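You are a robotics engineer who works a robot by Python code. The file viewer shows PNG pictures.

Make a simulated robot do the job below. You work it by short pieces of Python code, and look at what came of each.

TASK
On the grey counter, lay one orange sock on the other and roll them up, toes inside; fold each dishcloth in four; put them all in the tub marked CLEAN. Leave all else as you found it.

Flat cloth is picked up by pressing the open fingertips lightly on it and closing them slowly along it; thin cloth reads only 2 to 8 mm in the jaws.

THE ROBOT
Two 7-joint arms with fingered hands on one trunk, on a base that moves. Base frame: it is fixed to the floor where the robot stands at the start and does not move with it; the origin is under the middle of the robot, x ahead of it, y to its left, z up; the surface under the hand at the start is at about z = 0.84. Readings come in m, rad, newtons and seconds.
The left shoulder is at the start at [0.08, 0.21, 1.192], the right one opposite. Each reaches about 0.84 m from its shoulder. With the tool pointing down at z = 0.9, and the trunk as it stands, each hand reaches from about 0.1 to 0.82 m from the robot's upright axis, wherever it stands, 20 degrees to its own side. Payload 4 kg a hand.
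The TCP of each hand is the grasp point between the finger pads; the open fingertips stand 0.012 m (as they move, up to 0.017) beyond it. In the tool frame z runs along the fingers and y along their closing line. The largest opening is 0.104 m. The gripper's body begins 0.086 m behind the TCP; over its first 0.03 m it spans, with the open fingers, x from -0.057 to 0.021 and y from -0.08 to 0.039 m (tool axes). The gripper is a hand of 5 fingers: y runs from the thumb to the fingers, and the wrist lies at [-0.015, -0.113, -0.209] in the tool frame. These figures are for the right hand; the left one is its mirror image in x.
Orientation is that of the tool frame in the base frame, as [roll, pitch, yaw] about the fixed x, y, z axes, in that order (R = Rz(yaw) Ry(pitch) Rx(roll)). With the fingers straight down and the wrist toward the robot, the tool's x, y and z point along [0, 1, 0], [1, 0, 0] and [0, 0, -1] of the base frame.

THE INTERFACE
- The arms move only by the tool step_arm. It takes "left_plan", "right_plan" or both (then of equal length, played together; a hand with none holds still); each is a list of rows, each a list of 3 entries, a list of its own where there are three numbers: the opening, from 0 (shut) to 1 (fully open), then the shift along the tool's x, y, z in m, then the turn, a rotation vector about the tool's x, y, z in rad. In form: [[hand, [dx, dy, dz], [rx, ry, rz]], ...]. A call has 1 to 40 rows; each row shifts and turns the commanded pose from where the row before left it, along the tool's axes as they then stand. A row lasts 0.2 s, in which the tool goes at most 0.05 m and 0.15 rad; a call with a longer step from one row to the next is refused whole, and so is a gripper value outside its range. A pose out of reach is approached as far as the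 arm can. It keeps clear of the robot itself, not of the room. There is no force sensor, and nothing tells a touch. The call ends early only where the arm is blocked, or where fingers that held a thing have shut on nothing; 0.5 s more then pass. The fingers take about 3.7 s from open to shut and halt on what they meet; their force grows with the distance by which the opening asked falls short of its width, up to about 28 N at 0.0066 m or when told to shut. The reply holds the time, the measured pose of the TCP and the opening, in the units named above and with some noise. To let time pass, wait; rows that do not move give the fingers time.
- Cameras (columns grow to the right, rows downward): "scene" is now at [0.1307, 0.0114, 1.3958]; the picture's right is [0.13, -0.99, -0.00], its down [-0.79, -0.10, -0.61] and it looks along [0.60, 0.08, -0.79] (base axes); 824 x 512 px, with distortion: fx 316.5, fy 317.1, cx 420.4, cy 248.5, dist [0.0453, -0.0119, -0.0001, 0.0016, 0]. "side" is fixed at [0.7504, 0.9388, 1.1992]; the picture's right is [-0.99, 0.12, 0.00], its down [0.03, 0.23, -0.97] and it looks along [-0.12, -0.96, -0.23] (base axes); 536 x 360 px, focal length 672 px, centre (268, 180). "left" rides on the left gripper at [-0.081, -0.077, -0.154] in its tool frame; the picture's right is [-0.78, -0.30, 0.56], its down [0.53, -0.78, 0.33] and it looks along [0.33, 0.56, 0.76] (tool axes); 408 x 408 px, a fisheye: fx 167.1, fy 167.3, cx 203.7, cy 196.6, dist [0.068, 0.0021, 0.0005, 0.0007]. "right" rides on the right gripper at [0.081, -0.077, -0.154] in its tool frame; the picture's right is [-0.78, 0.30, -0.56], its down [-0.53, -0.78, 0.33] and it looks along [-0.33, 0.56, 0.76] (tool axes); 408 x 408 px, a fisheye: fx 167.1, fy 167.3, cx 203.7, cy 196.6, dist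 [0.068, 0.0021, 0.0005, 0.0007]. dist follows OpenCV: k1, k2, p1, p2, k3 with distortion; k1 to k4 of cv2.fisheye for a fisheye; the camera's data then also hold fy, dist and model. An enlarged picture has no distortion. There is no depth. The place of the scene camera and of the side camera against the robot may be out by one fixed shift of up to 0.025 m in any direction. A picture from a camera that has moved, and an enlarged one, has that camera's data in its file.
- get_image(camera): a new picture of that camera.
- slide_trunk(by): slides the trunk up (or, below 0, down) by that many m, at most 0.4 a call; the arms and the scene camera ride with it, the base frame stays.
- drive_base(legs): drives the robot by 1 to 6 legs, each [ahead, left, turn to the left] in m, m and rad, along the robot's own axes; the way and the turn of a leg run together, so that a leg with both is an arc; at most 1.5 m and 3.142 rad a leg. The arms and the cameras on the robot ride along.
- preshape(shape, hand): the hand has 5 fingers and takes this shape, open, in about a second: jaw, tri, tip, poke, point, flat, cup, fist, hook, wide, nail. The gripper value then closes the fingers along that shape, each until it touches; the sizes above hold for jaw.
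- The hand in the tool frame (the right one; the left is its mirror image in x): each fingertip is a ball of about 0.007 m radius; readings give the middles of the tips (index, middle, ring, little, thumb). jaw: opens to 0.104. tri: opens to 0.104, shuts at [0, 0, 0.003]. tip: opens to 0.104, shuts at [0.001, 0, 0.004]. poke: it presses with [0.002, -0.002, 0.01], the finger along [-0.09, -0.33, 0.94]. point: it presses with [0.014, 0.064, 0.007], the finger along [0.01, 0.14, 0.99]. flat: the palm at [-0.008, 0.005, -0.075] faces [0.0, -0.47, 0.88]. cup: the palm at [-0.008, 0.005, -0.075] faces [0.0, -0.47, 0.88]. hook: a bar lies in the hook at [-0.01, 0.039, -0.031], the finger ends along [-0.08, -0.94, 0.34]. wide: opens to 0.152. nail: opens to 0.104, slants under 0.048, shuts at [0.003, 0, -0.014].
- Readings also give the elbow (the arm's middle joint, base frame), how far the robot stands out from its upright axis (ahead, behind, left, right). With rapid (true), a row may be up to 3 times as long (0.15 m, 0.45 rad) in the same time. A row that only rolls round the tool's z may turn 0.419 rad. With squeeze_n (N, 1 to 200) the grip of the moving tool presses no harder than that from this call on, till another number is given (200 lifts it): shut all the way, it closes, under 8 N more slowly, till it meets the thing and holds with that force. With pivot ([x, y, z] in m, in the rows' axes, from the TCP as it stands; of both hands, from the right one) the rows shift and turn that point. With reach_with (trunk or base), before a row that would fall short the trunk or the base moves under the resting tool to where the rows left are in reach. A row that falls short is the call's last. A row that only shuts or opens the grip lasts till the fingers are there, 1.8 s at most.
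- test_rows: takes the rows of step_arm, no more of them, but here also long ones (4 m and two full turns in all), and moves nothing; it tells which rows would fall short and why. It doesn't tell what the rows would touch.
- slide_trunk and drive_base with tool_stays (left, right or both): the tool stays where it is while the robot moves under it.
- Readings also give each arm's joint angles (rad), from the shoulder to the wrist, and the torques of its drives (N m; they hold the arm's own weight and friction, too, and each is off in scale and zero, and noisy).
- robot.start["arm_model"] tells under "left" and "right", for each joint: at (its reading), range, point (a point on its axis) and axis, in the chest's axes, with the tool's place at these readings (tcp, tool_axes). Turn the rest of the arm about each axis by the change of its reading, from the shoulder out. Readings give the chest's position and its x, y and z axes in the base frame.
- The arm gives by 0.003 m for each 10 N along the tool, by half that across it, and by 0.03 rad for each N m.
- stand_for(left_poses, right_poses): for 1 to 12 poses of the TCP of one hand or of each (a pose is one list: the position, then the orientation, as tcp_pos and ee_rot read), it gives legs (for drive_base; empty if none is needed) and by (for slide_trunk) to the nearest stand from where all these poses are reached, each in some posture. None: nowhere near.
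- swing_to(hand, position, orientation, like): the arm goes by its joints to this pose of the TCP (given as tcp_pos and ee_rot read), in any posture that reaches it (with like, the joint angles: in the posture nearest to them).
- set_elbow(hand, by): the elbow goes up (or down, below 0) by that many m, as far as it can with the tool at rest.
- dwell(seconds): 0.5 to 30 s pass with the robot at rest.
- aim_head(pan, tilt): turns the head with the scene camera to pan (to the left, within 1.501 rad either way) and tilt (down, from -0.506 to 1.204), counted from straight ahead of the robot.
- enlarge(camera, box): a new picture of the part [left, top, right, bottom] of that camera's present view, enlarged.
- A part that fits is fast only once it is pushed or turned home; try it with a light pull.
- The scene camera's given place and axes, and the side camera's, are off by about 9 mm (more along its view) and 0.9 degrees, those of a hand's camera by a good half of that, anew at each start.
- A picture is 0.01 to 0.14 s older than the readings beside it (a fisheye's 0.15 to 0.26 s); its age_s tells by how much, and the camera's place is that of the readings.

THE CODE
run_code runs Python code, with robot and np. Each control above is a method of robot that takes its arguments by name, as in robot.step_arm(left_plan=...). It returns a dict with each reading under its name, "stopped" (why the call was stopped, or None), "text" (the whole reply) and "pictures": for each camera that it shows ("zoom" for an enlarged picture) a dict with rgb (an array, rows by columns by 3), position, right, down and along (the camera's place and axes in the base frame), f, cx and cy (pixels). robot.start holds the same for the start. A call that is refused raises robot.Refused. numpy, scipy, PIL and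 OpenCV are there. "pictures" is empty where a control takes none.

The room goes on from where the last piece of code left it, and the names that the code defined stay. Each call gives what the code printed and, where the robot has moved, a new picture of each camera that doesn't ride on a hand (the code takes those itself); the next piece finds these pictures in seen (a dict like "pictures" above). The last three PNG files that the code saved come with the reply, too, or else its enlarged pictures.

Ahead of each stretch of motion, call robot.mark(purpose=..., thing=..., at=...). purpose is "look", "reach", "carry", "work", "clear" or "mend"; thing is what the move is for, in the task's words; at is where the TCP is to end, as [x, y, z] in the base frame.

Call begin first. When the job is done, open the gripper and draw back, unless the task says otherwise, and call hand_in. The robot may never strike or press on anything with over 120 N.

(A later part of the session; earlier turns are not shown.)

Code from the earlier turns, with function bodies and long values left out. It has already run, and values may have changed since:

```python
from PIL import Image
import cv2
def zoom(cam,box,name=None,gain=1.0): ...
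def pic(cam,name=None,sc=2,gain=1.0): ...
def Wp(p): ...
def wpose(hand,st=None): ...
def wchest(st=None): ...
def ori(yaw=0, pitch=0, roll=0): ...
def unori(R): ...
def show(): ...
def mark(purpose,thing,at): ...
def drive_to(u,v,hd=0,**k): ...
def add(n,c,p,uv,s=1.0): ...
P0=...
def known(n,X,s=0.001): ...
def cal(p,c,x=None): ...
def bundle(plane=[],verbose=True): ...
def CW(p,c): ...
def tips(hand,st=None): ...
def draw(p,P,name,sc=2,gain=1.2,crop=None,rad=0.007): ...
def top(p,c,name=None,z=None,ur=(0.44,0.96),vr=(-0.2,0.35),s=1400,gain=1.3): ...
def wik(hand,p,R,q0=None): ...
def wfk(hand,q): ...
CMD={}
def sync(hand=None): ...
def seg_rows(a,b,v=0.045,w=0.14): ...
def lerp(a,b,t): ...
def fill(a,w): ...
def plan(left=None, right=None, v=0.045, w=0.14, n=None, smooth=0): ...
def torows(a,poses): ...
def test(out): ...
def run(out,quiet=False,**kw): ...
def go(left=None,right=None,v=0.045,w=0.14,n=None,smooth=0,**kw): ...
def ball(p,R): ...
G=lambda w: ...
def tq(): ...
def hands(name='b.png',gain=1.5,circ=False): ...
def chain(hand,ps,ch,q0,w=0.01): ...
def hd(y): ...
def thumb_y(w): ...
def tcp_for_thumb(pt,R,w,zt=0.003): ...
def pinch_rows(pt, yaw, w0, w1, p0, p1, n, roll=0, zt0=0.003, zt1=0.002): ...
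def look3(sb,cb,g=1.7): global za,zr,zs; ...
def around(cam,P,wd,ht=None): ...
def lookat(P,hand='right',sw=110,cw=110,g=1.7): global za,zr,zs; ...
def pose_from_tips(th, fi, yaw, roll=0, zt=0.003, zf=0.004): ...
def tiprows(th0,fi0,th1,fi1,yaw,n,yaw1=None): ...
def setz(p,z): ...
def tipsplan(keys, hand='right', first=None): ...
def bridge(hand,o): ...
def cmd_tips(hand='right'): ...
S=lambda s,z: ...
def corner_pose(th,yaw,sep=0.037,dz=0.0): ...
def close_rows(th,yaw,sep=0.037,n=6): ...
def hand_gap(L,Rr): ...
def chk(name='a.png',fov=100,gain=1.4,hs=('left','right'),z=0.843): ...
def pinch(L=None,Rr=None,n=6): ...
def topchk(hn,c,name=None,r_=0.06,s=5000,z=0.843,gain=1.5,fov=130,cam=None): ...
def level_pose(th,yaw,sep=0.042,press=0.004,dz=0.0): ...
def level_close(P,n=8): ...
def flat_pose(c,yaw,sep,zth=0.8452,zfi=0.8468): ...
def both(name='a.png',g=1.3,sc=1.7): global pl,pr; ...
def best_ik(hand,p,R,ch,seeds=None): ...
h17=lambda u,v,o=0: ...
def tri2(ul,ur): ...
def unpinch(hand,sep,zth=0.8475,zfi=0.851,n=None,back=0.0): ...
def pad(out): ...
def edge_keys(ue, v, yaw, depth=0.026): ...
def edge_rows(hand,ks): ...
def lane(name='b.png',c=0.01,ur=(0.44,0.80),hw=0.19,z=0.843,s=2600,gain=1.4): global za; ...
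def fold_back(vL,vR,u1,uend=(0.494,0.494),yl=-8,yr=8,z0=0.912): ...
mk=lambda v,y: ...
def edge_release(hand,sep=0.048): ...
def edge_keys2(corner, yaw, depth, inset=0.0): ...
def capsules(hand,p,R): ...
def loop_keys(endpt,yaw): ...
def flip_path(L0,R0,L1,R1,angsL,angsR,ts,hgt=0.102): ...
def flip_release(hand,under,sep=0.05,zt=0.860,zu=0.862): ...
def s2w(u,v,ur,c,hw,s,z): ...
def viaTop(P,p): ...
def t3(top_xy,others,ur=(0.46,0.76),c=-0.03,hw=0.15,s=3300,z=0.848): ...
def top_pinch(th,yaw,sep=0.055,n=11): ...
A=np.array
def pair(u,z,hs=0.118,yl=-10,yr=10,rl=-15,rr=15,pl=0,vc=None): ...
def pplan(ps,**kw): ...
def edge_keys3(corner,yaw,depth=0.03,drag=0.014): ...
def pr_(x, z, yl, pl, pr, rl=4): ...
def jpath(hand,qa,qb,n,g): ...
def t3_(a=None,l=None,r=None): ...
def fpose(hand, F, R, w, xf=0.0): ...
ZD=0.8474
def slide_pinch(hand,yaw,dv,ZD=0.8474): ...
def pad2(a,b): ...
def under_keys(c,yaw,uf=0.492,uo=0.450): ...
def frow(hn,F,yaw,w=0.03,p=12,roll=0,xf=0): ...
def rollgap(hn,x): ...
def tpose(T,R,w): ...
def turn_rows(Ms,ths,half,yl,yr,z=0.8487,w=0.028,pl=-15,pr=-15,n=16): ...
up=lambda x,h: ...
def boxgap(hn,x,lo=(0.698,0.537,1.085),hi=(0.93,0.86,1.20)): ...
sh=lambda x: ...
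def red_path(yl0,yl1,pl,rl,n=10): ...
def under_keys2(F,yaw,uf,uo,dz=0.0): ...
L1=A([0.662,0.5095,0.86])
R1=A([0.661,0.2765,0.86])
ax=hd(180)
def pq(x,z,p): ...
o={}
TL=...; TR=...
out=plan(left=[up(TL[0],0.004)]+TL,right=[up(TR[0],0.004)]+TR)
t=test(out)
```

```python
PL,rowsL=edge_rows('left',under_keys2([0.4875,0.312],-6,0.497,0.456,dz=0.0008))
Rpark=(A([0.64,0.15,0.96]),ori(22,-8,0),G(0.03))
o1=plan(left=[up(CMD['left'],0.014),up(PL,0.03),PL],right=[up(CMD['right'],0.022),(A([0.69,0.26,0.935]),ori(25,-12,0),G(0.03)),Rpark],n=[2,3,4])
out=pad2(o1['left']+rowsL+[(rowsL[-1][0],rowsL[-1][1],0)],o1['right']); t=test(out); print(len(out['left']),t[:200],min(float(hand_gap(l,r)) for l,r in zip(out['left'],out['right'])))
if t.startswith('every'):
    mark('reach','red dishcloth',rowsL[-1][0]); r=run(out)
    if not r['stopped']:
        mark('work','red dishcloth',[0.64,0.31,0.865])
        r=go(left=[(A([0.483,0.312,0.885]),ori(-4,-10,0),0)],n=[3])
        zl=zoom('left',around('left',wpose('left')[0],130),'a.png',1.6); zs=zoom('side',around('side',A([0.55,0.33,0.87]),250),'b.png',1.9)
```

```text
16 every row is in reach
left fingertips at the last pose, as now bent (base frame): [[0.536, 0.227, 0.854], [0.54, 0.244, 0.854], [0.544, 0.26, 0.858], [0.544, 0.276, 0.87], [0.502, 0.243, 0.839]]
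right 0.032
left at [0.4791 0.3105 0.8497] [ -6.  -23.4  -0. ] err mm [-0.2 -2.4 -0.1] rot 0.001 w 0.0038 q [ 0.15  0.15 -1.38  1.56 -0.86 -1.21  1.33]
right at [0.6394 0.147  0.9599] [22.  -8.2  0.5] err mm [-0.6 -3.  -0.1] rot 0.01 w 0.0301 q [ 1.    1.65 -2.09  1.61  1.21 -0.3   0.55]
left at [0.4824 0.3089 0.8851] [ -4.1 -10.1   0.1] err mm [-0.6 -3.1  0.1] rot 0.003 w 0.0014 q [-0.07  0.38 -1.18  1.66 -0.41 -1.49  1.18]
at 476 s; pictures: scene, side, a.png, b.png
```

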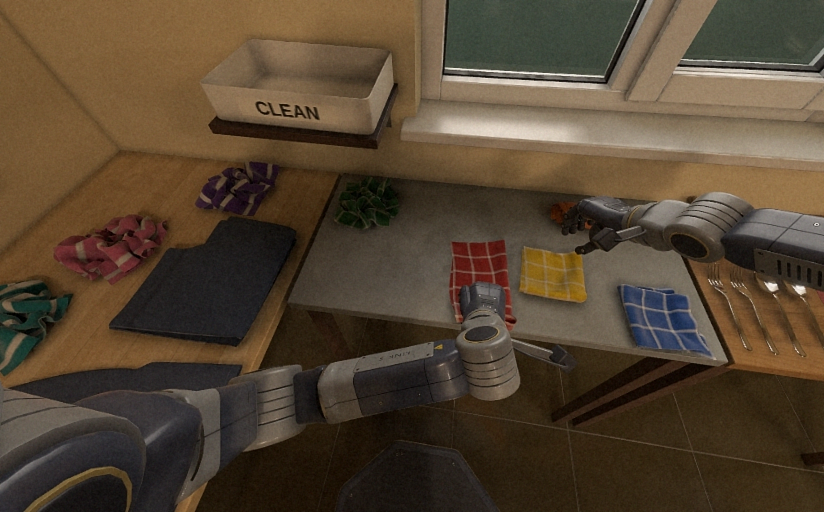

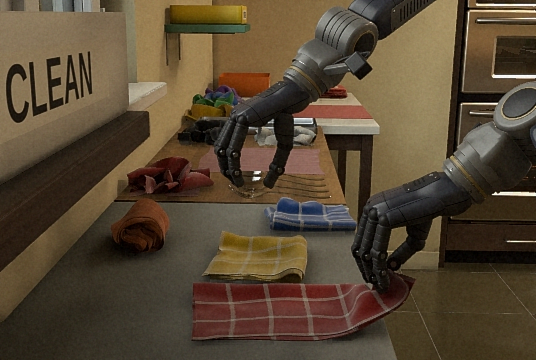

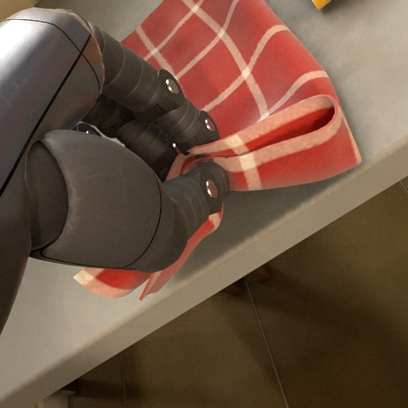

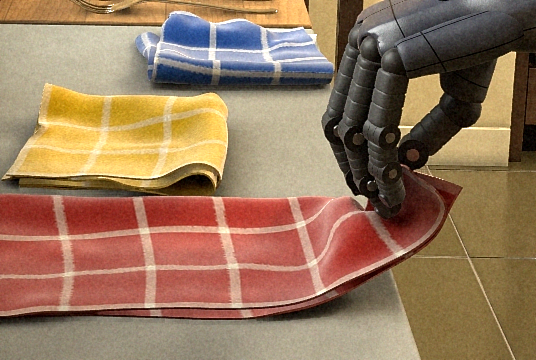

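```python
out=plan(left=[(A([0.478,0.312,0.925]),ori(-4,-5,0),0),(A([0.482,0.312,0.955]),ori(-3,2,0),0),(A([0.505,0.312,0.956]),ori(-3,8,0),0)],n=[2,2,2]); t=test(out); print(t[:160])
if t.startswith('every'):
    r=run(out)
    zs=zoom('side',around('side',A([0.57,0.31,0.89]),240),'a.png',1.9)
    topchk('left',A([0.61,0.31,0]),'c.png',r_=0.09,s=3500,fov=170,z=0.845); topchk('right',A([0.61,0.31,0]),'b.png',r_=0.09,s=3500,fov=150,z=0.845)
```

```text
every row is in reach
left fingertips at the last pose, as now bent (base frame): [[0.554, 0.223, 0.95], [0.55, 0.243, 0.954], [0.551, 0.26, 0.955], [0.558, 0.2
left at [0.5046 0.3087 0.9563] [-3.   8.1  0.1] err mm [-0.4 -3.3  0.3] rot 0.003 w 0.0006 q [-0.22  0.71 -0.86  1.6   0.1  -1.8   1.01]
at 478 s; pictures: scene, side, a.png, c.png, b.png
```

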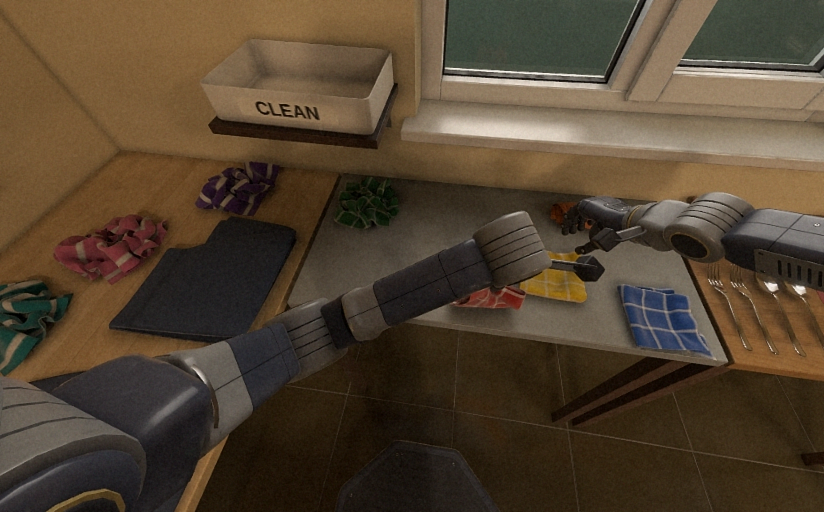

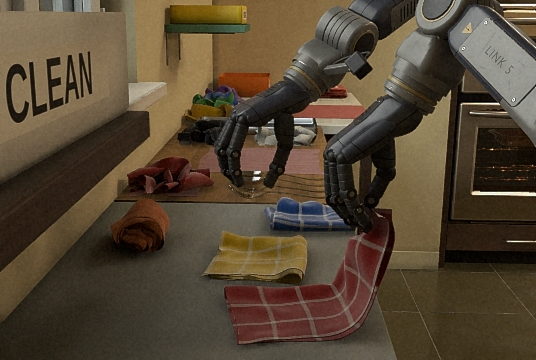

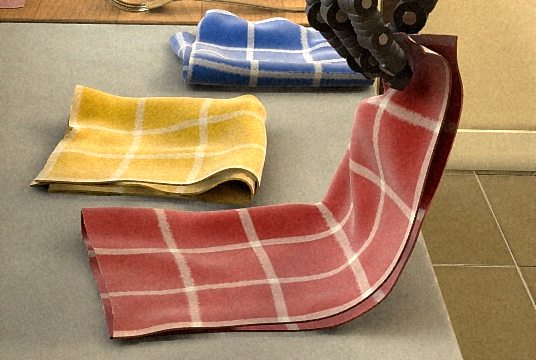

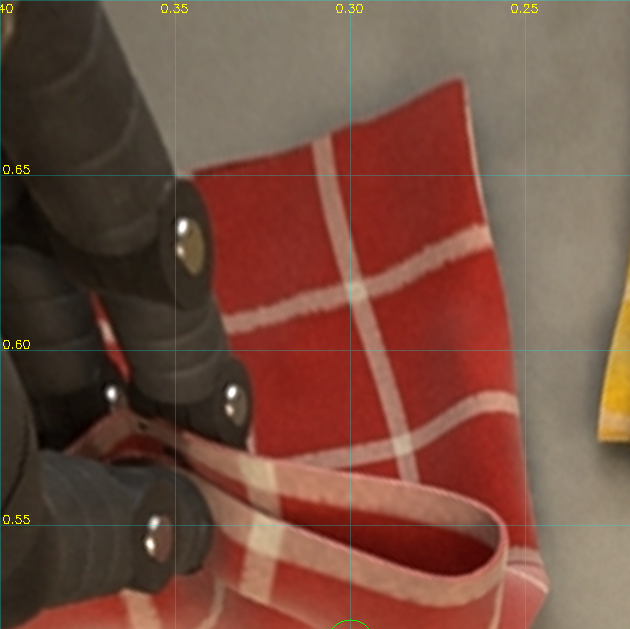

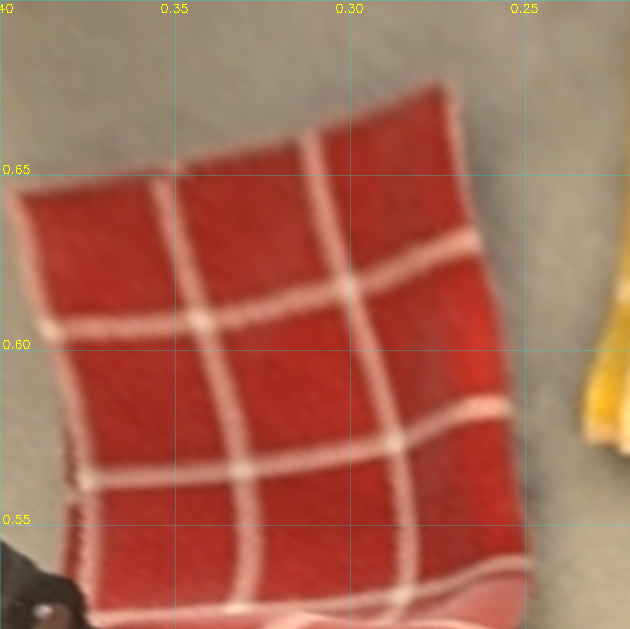

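```python
L1=A([0.638,0.331,0.868]); ax=hd(192)
q_=lambda x,z,f,y:(setz(L1+ax*x,z),ori(y,24*f,0),0)
out=plan(left=[q_(0.112,0.957,0.4,2),q_(0.075,0.936,0.6,6),q_(0.04,0.907,0.85,9),q_(0.016,0.884,1,10),q_(-0.003,0.867,1,10)],n=[2,3,3,2,2]); t=test(out); print(t[:160],min(float(hand_gap(l,CMD['right'])) for l in out['left']))
if t.startswith('every') and min(float(hand_gap(l,CMD['right'])) for l in out['left'])>0.005:
    r=run(out)
    zs=zoom('side',around('side',A([0.59,0.33,0.86]),220),'a.png',1.9)
    lane('c.png',c=0.32,ur=(0.48,0.72),hw=0.13,z=0.85,s=3200); topchk('right',A([0.60,0.32,0]),'b.png',r_=0.09,s=3500,fov=150,z=0.85)
```

```text
every row is in reach
left fingertips at the last pose, as now bent (base frame): [[0.691, 0.225, 0.858], [0.684, 0.244, 0.864], [0.682, 0.261, 0.866], [0.688,  -0.017
at 478 s; pictures: scene, side
```

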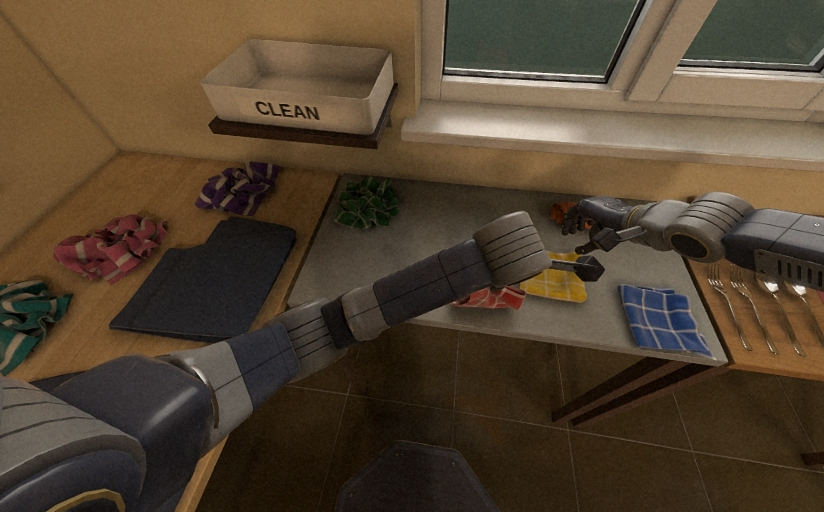

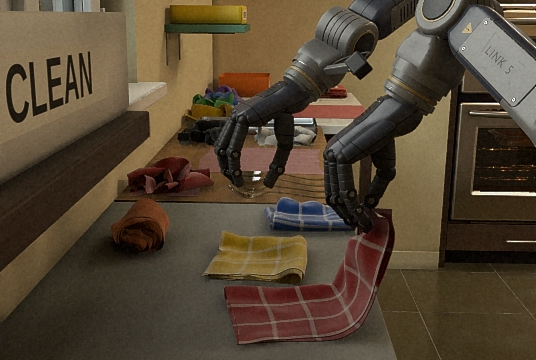

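```python
Rp2=(A([0.64,0.115,0.96]),ori(30,-8,6),G(0.03))
oR=plan(right=[Rp2],n=[5])['right']; out=pad2(out['left'],oR); t=test(out); g=min(float(hand_gap(l,r)) for l,r in zip(out['left'],out['right'])); print(t[:60],g)
if t.startswith('every') and g>0.005:
    r=run(out)
    zs=zoom('side',around('side',A([0.59,0.33,0.86]),220),'a.png',1.9)
    lane('c.png',c=0.32,ur=(0.48,0.72),hw=0.13,z=0.85,s=3200); topchk('right',A([0.60,0.32,0]),'b.png',r_=0.09,s=3500,fov=150,z=0.85)
```

```text
every row is in reach
left fingertips at the last pose, as n 0.016
left at [0.6404 0.3286 0.8673] [ 9.8 23.9 -0.2] err mm [-0.5 -3.   0.3] rot 0.004 w 0.0006 q [-0.31  0.98 -0.62  0.69  0.33 -1.42  0.88]
right at [0.6388 0.112  0.9596] [29.7 -8.3  6.5] err mm [-1.2 -3.  -0.4] rot 0.01 w 0.0301 q [ 1.14  1.45 -1.87  1.42  1.98 -0.54 -0.51]
at 481 s; pictures: scene, side, a.png, c.png, b.png
```

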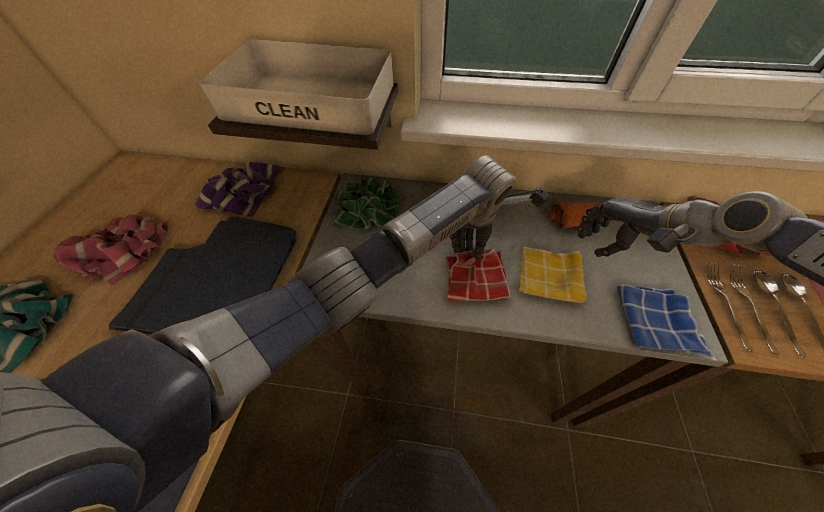

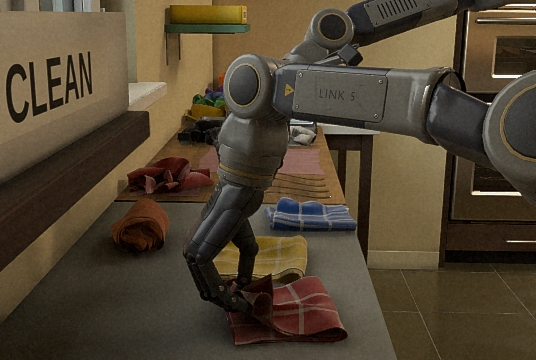

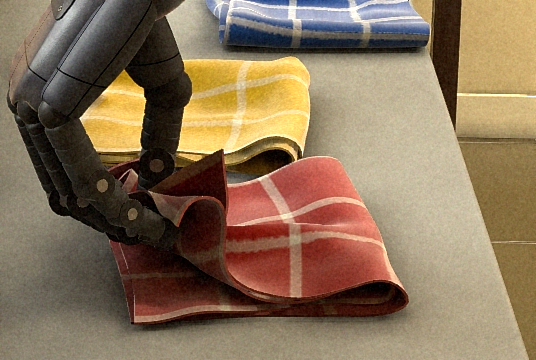

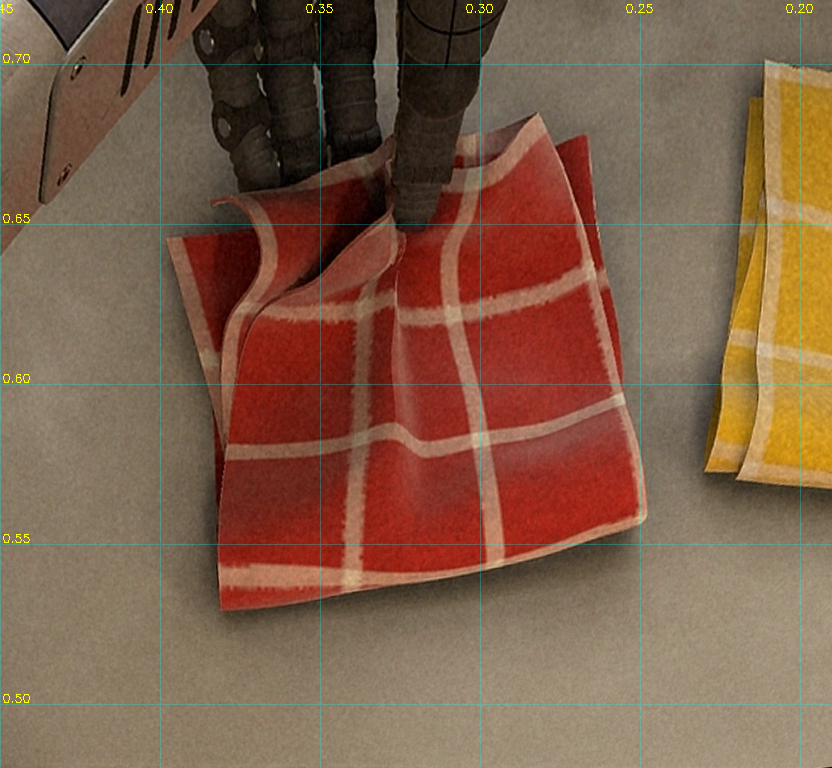

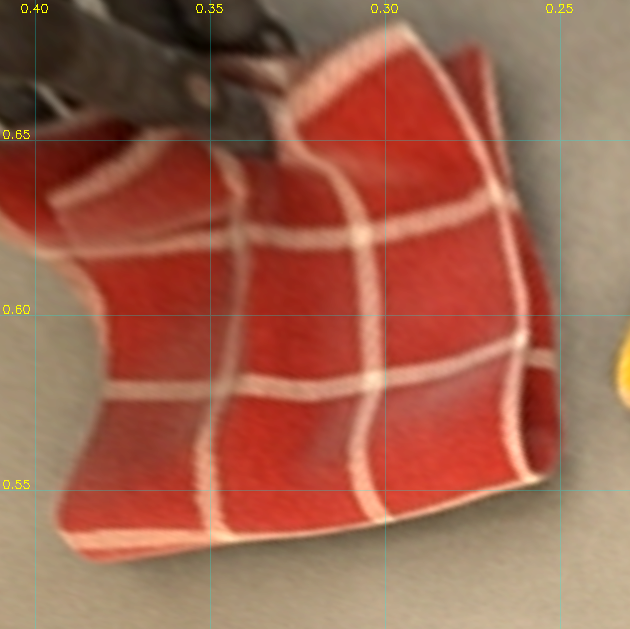

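```python
th,fi=cmd_tips('left'); yaw=10; d=hd(yaw); t1=th+d*0.002
o=bridge('left',tipsplan([(th,fi,yaw,0),(setz(t1,0.866),setz(t1+d*0.028,0.8605),yaw,3),(setz(t1,0.861),setz(t1+d*0.046,0.861),yaw,3),(setz(t1+d*0.003,0.859),setz(t1+d*0.049,0.864),yaw,2)]))
t=test({'left':o}); print(len(o),t[:100])
if t.startswith('every'):
    mark('clear','red dishcloth',o[-1][0]); r=run({'left':o})
    zs=zoom('side',around('side',A([0.60,0.34,0.86]),200),'a.png',2.0)
    lane('c.png',c=0.32,ur=(0.48,0.72),hw=0.13,z=0.85,s=3200); zr=zoom('right',around('right',A([0.62,0.34,0.86]),100),'b.png',1.5)
```

```text
9 every row is in reach
left fingertips at the last pose, as now bent (base frame): [[0.713, 0.225, 0.
left at [0.6583 0.3319 0.865 ] [ 9.8 -7.3 -0.2] err mm [-1. -3. -0.] rot 0.006 w 0.0294 q [-0.22  0.75 -0.88  1.05 -0.17 -1.27  1.24]
at 484 s; pictures: scene, side, a.png, c.png, b.png
```

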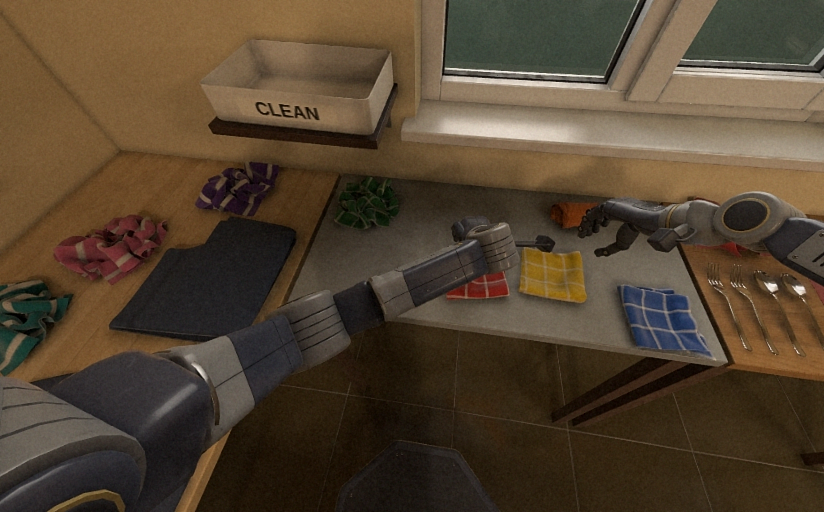

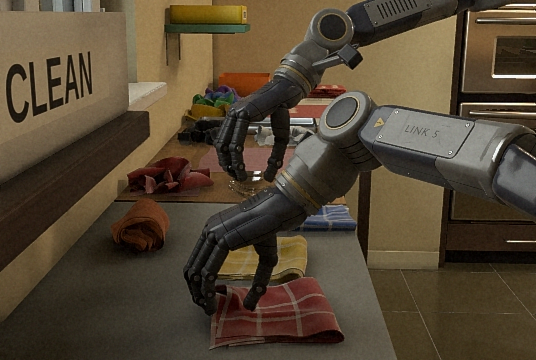

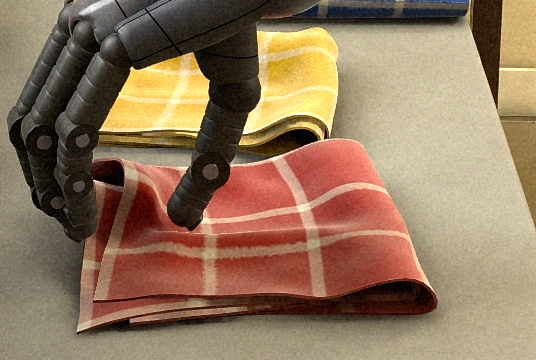

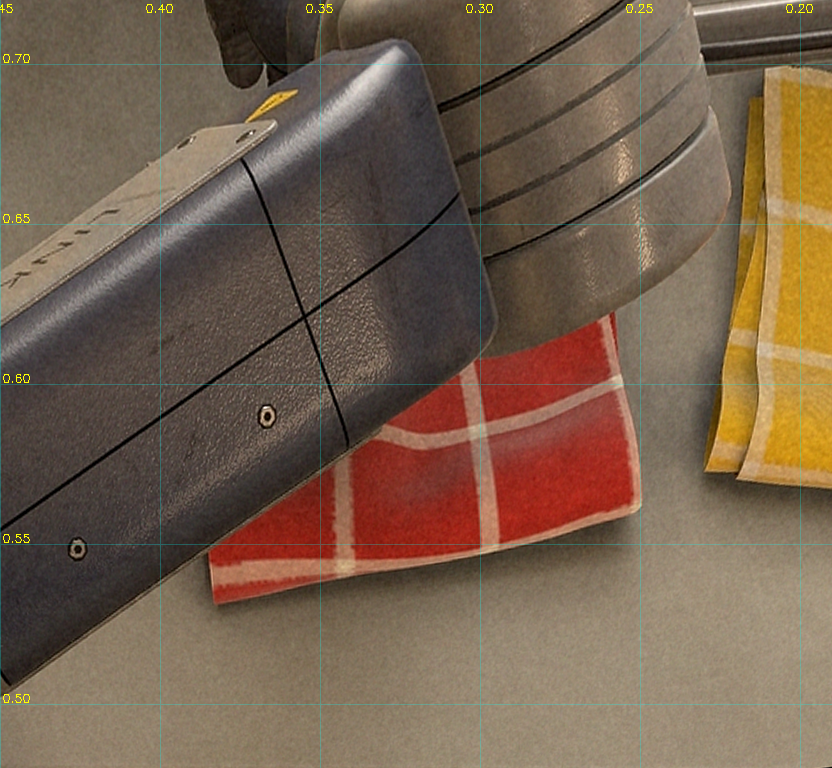

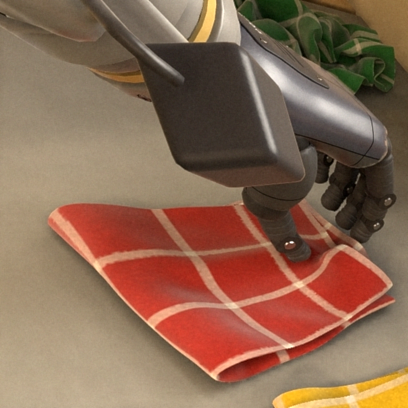

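```python
c=CMD['left']; Hl=frow('left',[0.712,0.556,0.915],-5,0.03,6,22,1)
out=plan(left=[up(c,0.025),(A([0.66,0.40,0.925]),ori(0,-2,8),G(0.03)),Hl],right=[CMD['right'],(A([0.61,0.17,0.96]),ori(28,-2,3),G(0.03)),(A([0.545,0.31,0.955]),ori(30,8,0),G(0.03))],n=[2,3,5],smooth=1)
t=test(out); print(t[:160],min(float(hand_gap(l,r)) for l,r in zip(out['left'],out['right'])),min(boxgap('left',x) for x in out['left']),boxgap('left',frow('left',[0.736,0.566,ZD],-5,0.03,10,22,1)))
```

```text
every row is in reach
left fingertips at the last pose, as now bent (base frame): [[0.783, 0.445, 0.916], [0.789, 0.46, 0.922], [0.793, 0.473, 0.932], [0.798, 0 0.057 0.021 0.01
at 484 s; pictures: scene, side
```

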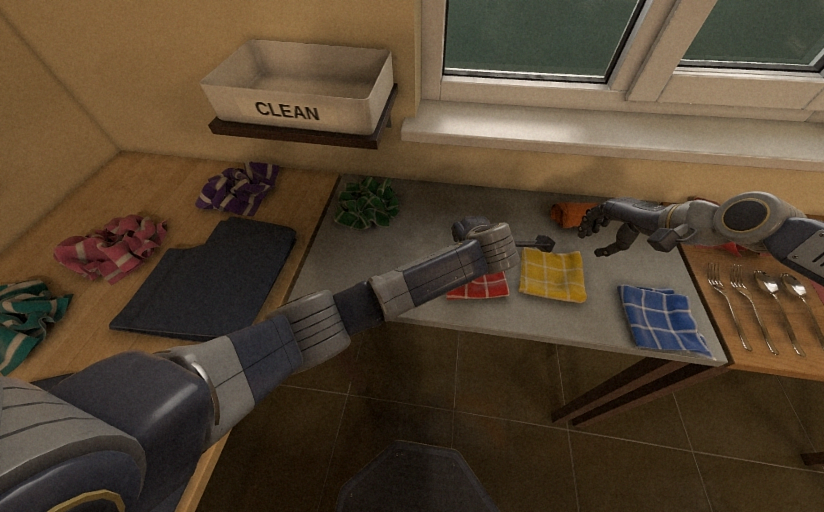

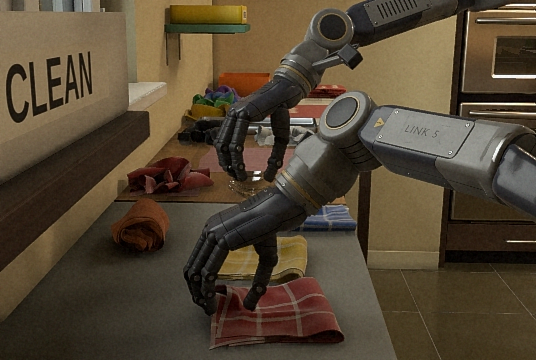

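```python
zg2=zoom('scene',around('scene',A([0.78,0.62,0.86]),110),'a.png',2.4)
Hl=frow('left',[0.712,0.556,0.91],-5,0.03,5,27,1)
out=plan(left=[up(c,0.025),(A([0.66,0.40,0.925]),ori(0,-2,8),G(0.03)),Hl],right=[CMD['right'],(A([0.61,0.17,0.96]),ori(28,-2,3),G(0.03)),(A([0.545,0.30,0.955]),ori(30,8,0),G(0.03))],n=[2,3,5],smooth=1)
t=test(out); print(t[:60],min(float(hand_gap(l,r)) for l,r in zip(out['left'],out['right'])))
if t.startswith('every'):
    mark('reach','green dishcloth',[0.72,0.57,0.86]); r=run(out)
    zl=zoom('left',around('left',A([0.76,0.60,0.86]),170),'b.png',1.9)
    top(zg2,'scene','c.png',z=0.844,ur=(0.68,0.90),vr=(0.50,0.75),s=3600,gain=2.4)
```

```text
every row is in reach
left fingertips at the last pose, as n 0.055
left at [0.69   0.559  0.9184] [-5.   4.8 26.8] err mm [-0.8 -2.5  0.4] rot 0.005 w 0.0288 q [ 0.26  0.81 -0.96  1.25  0.   -1.44  0.37]
right at [0.5444 0.2976 0.9559] [29.9  7.8  0.4] err mm [-0.6 -2.4  0.9] rot 0.008 w 0.0301 q [ 0.63  1.74 -2.06  1.82  1.16 -0.68  0.93]
at 486 s; pictures: scene, side, a.png, b.png, c.png
```

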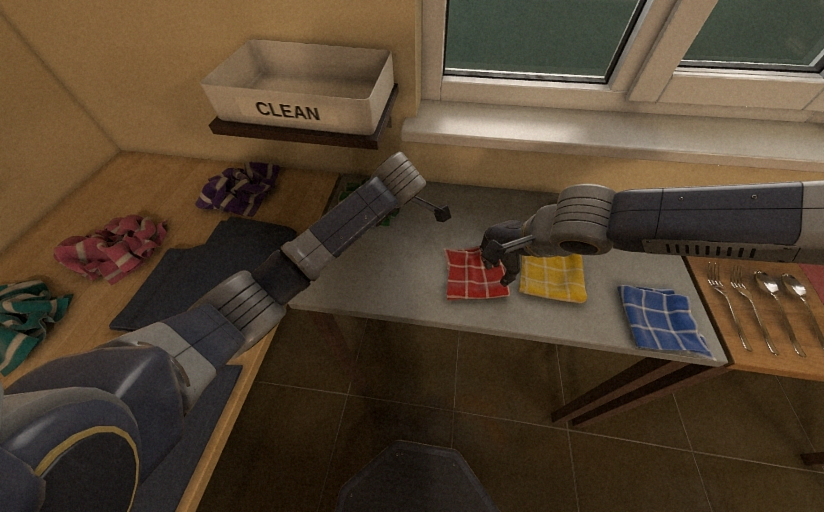

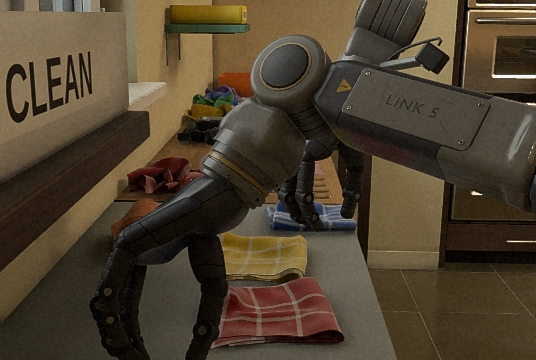

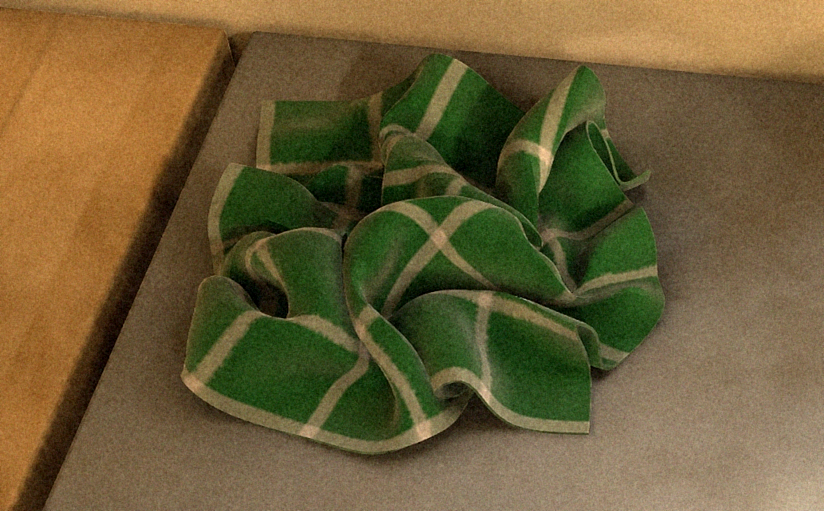

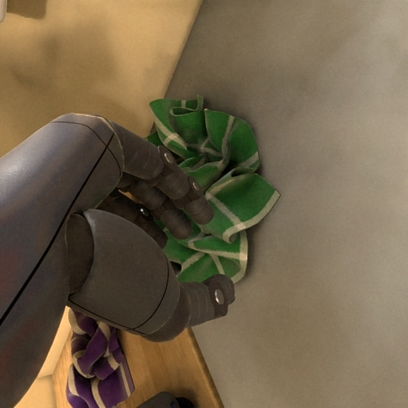

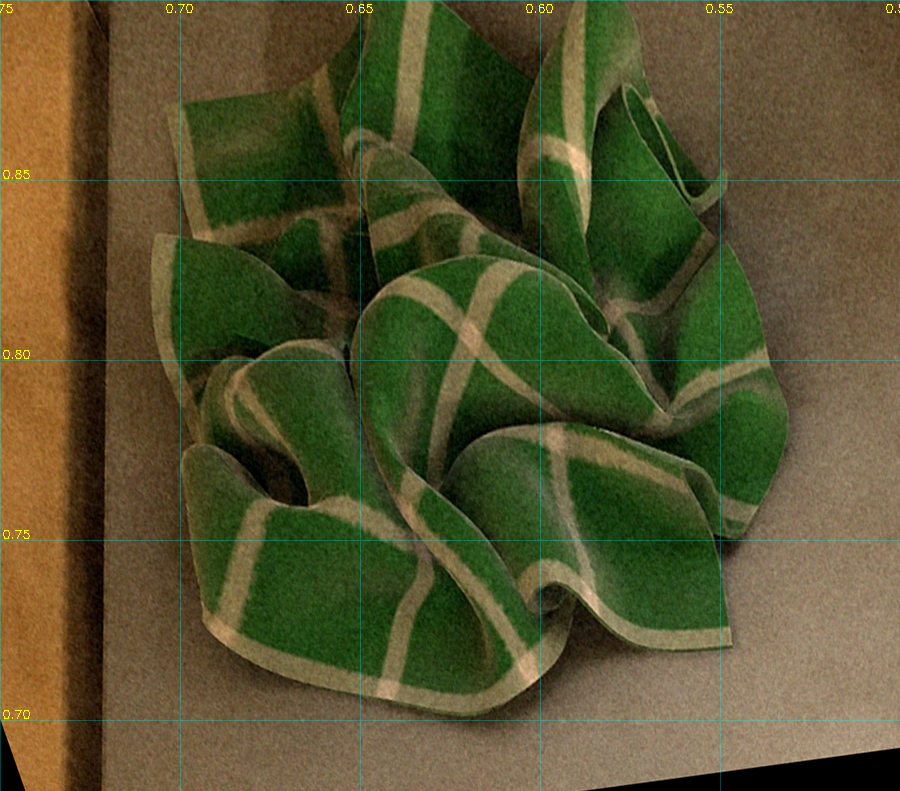

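```python
import inspect
show()
```

```text
left [0.69   0.559  0.9184] [-5.   4.8 26.8] w 0.0288 q [ 0.26  0.81 -0.96  1.25  0.   -1.44  0.37] elb [0.36 0.67 1.05]
right [0.5444 0.2976 0.9559] [29.9  7.8  0.4] w 0.0301 q [ 0.63  1.74 -2.06  1.82  1.16 -0.68  0.93] elb [ 0.39 -0.    1.33]
base [0.078 0.393] -0.006 chest z 1.2691 t 486.1 stopped None
at 486 s; pictures: none, as the robot has not moved
```

```python
Image.fromarray(pic('scene')['rgb']).resize((1648,1024),Image.BICUBIC).save('a.png')
lane('b.png',c=0.50,ur=(0.44,0.92),hw=0.27,s=1900)
pl=pic('left'); Image.fromarray(np.clip(cv2.resize(pl['rgb'],None,fx=2.4,fy=2.4,interpolation=cv2.INTER_CUBIC)*1.4,0,255).astype(np.uint8)).save('c.png')
```

```text
at 486 s; pictures: a.png, b.png, c.png
```

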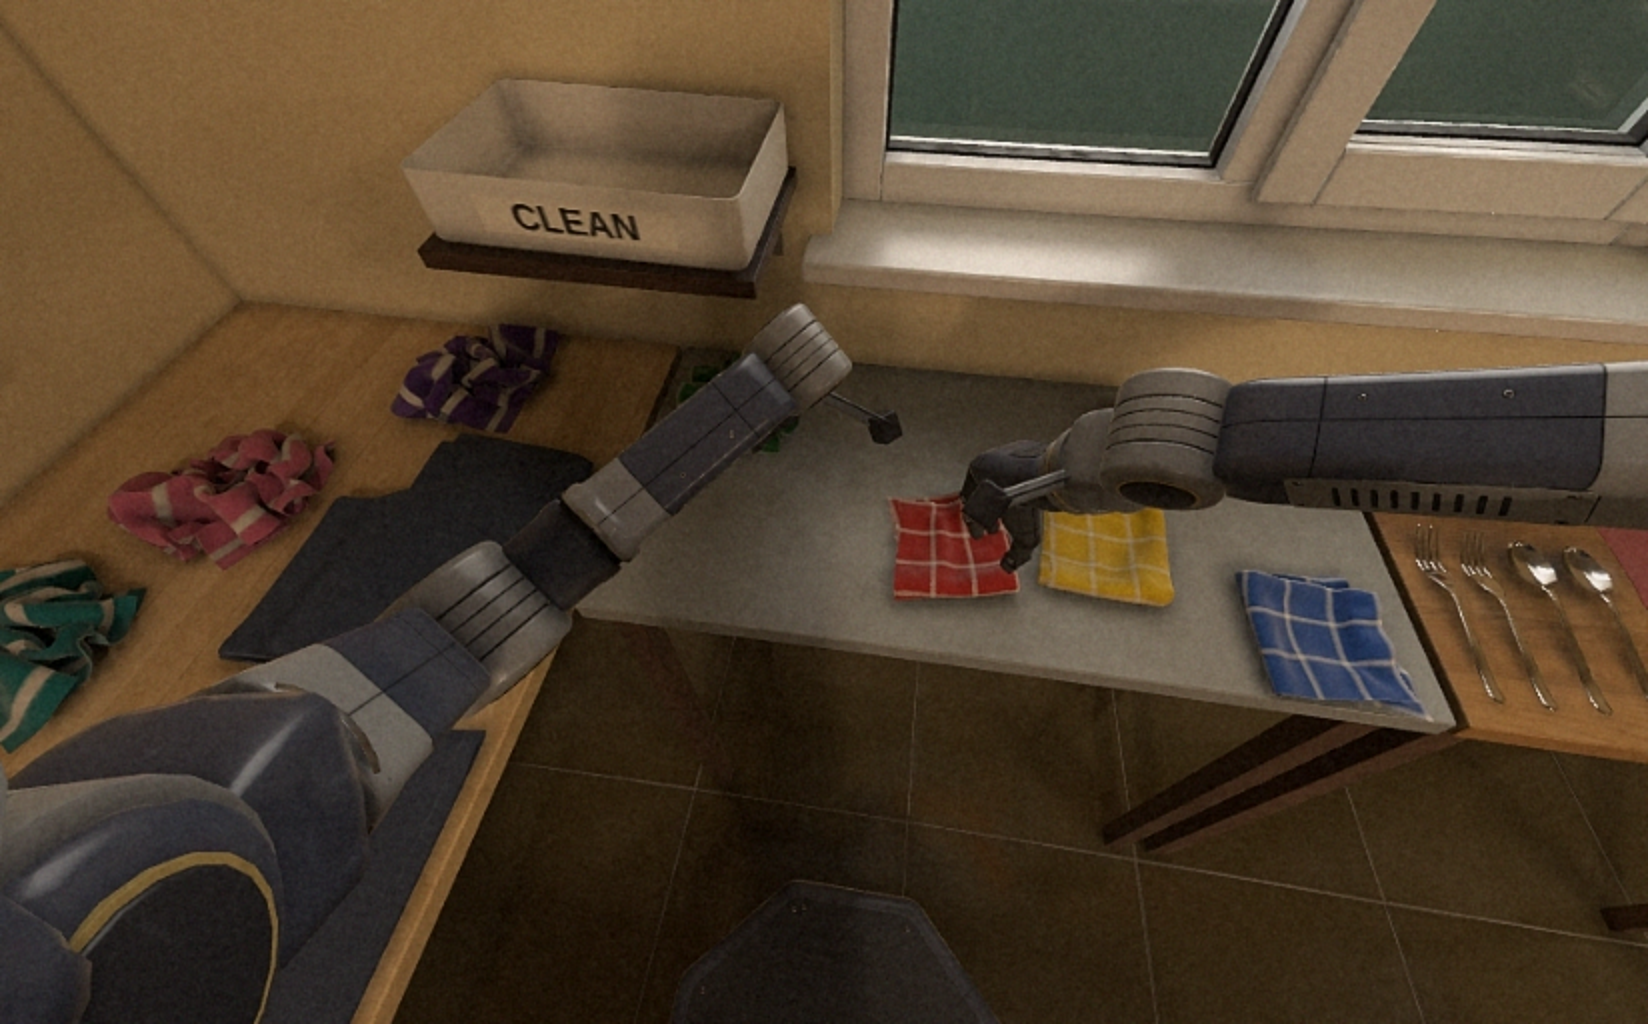

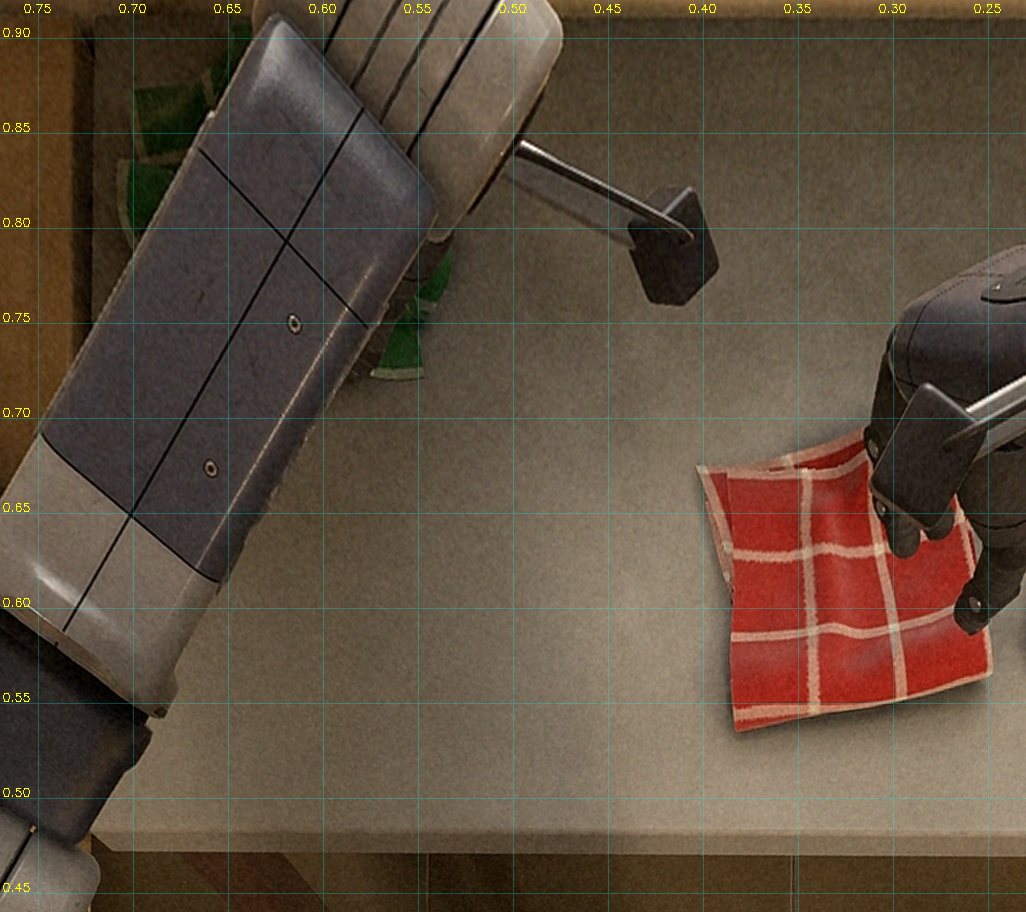

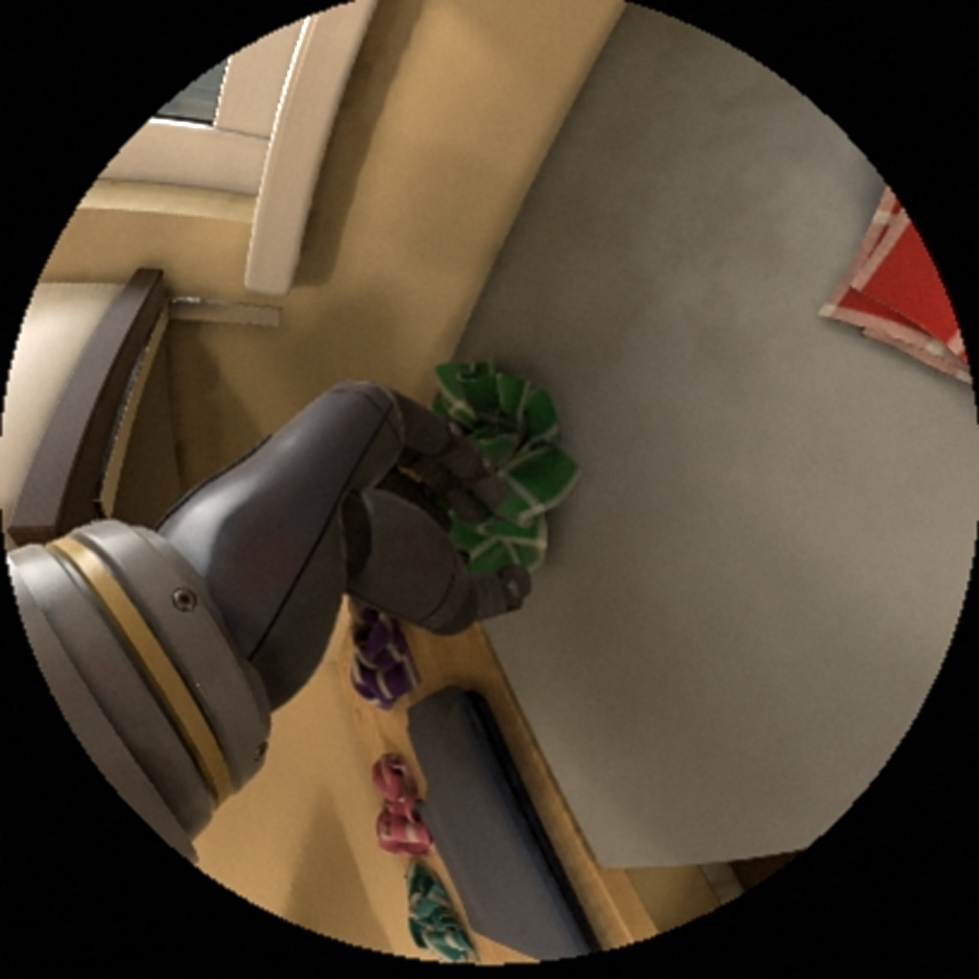

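```python
topchk('left',[0.76,0.60],'a.png',r_=0.12,s=4000,z=0.845,fov=170)
P0=frow('left',[0.738,0.565,ZD],-5,0.03,6,27,1)
print(P0[0],boxgap('left',P0),boxgap('left',up(P0,0.03)),boxgap('left',CMD['left']))
def tipsof(hn,x):
    p,R,g=x; w=g*0.104
    T=np.array([[0.006,w/2+0.007,0.0038],[-0.011,w/2+0.007,0.004],[-0.0275,w/2+0.008,0],[-0.0425,w/2+0.008,-0.014],[0,-w/2-0.0078,0.003]])
    if hn=='left': T[:,0]*=-1
    return p+T@R.T
print(tipsof('left',P0).round(4))
for roll in (10,15,20,27):
  for pt in (0,6):
    P=frow('left',[0.738,0.565,ZD],-5,0.03,pt,roll,1); print(roll,pt,boxgap('left',P),boxgap('left',up(P,0.02)),tipsof('left',P)[:,2].round(4))
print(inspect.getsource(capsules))
```

```text
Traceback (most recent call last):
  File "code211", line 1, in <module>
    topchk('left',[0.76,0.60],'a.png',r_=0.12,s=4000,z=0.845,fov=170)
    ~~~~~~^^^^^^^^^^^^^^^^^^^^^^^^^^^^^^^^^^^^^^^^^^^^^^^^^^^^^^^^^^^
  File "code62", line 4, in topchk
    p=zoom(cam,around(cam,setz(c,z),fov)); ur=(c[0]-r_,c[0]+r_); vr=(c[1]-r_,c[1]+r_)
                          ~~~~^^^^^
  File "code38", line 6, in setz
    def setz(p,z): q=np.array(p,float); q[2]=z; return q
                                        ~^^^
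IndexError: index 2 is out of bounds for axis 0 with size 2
at 486 s; pictures: none, as the robot has not moved
```

```python
topchk('left',[0.76,0.60,0],'a.png',r_=0.12,s=4000,z=0.845,fov=170)
P0=frow('left',[0.738,0.565,ZD],-5,0.03,6,27,1)
print(P0[0],boxgap('left',P0),boxgap('left',up(P0,0.03)),boxgap('left',CMD['left']))
def tipsof(hn,x):
    p,R,g=x; w=g*0.104
    T=np.array([[0.006,w/2+0.007,0.0038],[-0.011,w/2+0.007,0.004],[-0.0275,w/2+0.008,0],[-0.0425,w/2+0.008,-0.014],[0,-w/2-0.0078,0.003]])
    if hn=='left': T[:,0]*=-1
    return p+T@R.T
print(tipsof('left',P0).round(4))
for roll in (10,15,20,27):
  for pt in (0,6):
    P=frow('left',[0.738,0.565,ZD],-5,0.03,pt,roll,1); print(roll,pt,boxgap('left',P),boxgap('left',up(P,0.02)),tipsof('left',P)[:,2].round(4))
```

```text
[0.717  0.5705 0.8558] 0.033 0.026 0.029
[[0.7378 0.565  0.8474]
 [0.7399 0.5801 0.8549]
 [0.7432 0.5928 0.8658]
 [0.7458 0.5996 0.885 ]
 [0.6942 0.5738 0.8555]]
10 0 0.039 0.034 [0.8474 0.8502 0.857  0.8734 0.8492]
10 6 0.014 0.011 [0.8474 0.8502 0.8568 0.8731 0.8539]
15 0 0.041 0.036 [0.8474 0.8516 0.8597 0.8771 0.8497]
15 6 0.017 0.013 [0.8474 0.8516 0.8596 0.8769 0.8544]
20 0 0.045 0.039 [0.8474 0.853  0.8624 0.8807 0.8502]
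20 6 0.021 0.016 [0.8474 0.853  0.8623 0.8804 0.8549]
27 0 0.055 0.048 [0.8474 0.8549 0.866  0.8853 0.8508]
27 6 0.033 0.027 [0.8474 0.8549 0.8658 0.885  0.8555]
at 486 s; pictures: a.png
```

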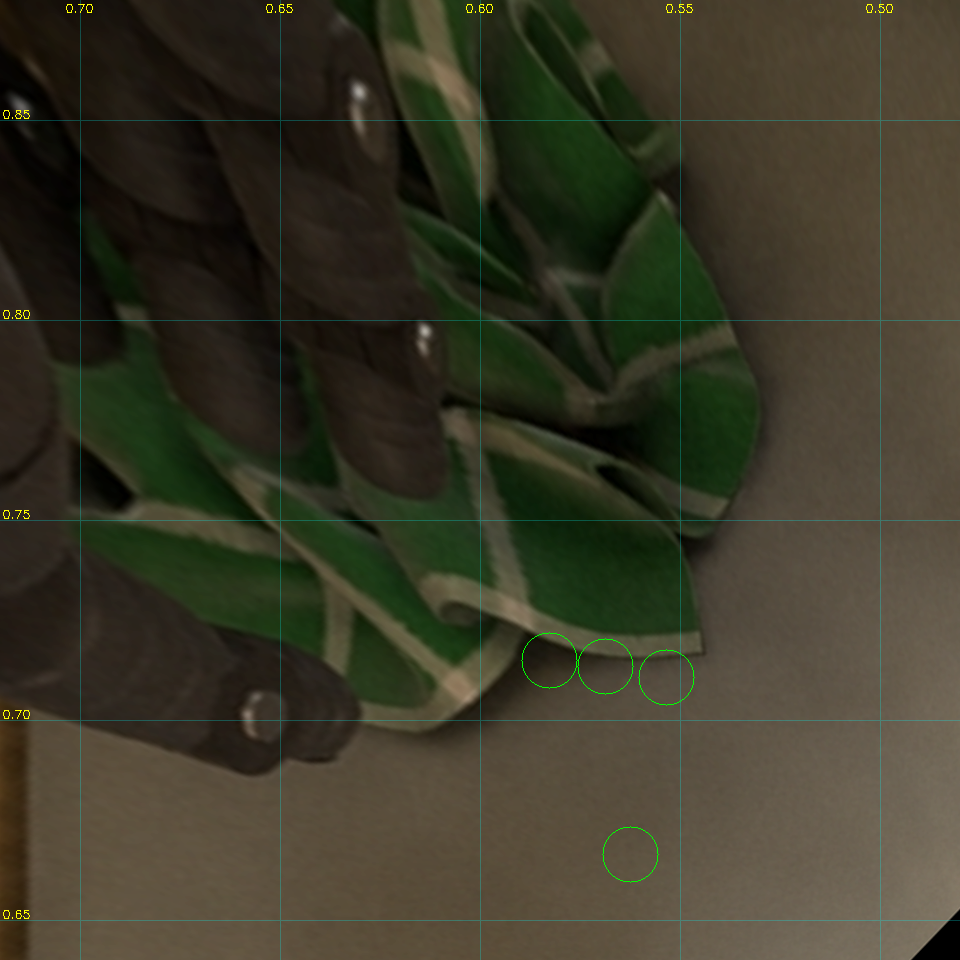

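```python
F0=[0.735,0.563,ZD]
P0=frow('left',F0,-5,0.03,5,27,1)
P1=frow('left',[0.665,0.525,ZD],-5,0.03,8,22,1)
P2=frow('left',[0.585,0.485,ZD],-5,0.03,10,16,1)
o1=plan(left=[up(P0,0.02),P0],v=[0.03,0.01]); print(test(o1)[:80],[boxgap('left',x) for x in o1['left']])
mark('reach','green dishcloth',P0[0]); run(o1)
o2=plan(left=[P1,P2],v=0.016); t=test(o2); print(t[:80],min(boxgap('left',x) for x in o2['left']))
if t.startswith('every'):
    mark('work','green dishcloth',P2[0]); run(o2)
topchk('left',[0.68,0.56,0],'a.png',r_=0.2,s=2500,z=0.845,fov=260)
lane('b.png',c=0.54,ur=(0.44,0.92),hw=0.24,s=1900)
```

```text
every row is in reach
left fingertips at the last pose, as now bent (base frame) [0.034, 0.034, 0.037, 0.04]
left at [0.714  0.5661 0.8569] [-5.   4.7 26.8] err mm [ 0.2 -2.4  1.5] rot 0.007 w 0.0288 q [ 0.21  0.8  -0.95  1.   -0.02 -1.22  0.42]
every row is in reach
left fingertips at the last pose, as now bent (base frame) 0.051
left at [0.5647 0.4885 0.8578] [-5.1  9.6 16. ] err mm [ 0.2 -3.   1.3] rot 0.007 w 0.0294 q [ 0.31  0.49 -1.03  1.54 -0.06 -1.53  0.52]
at 490 s; pictures: scene, side, a.png, b.png
```

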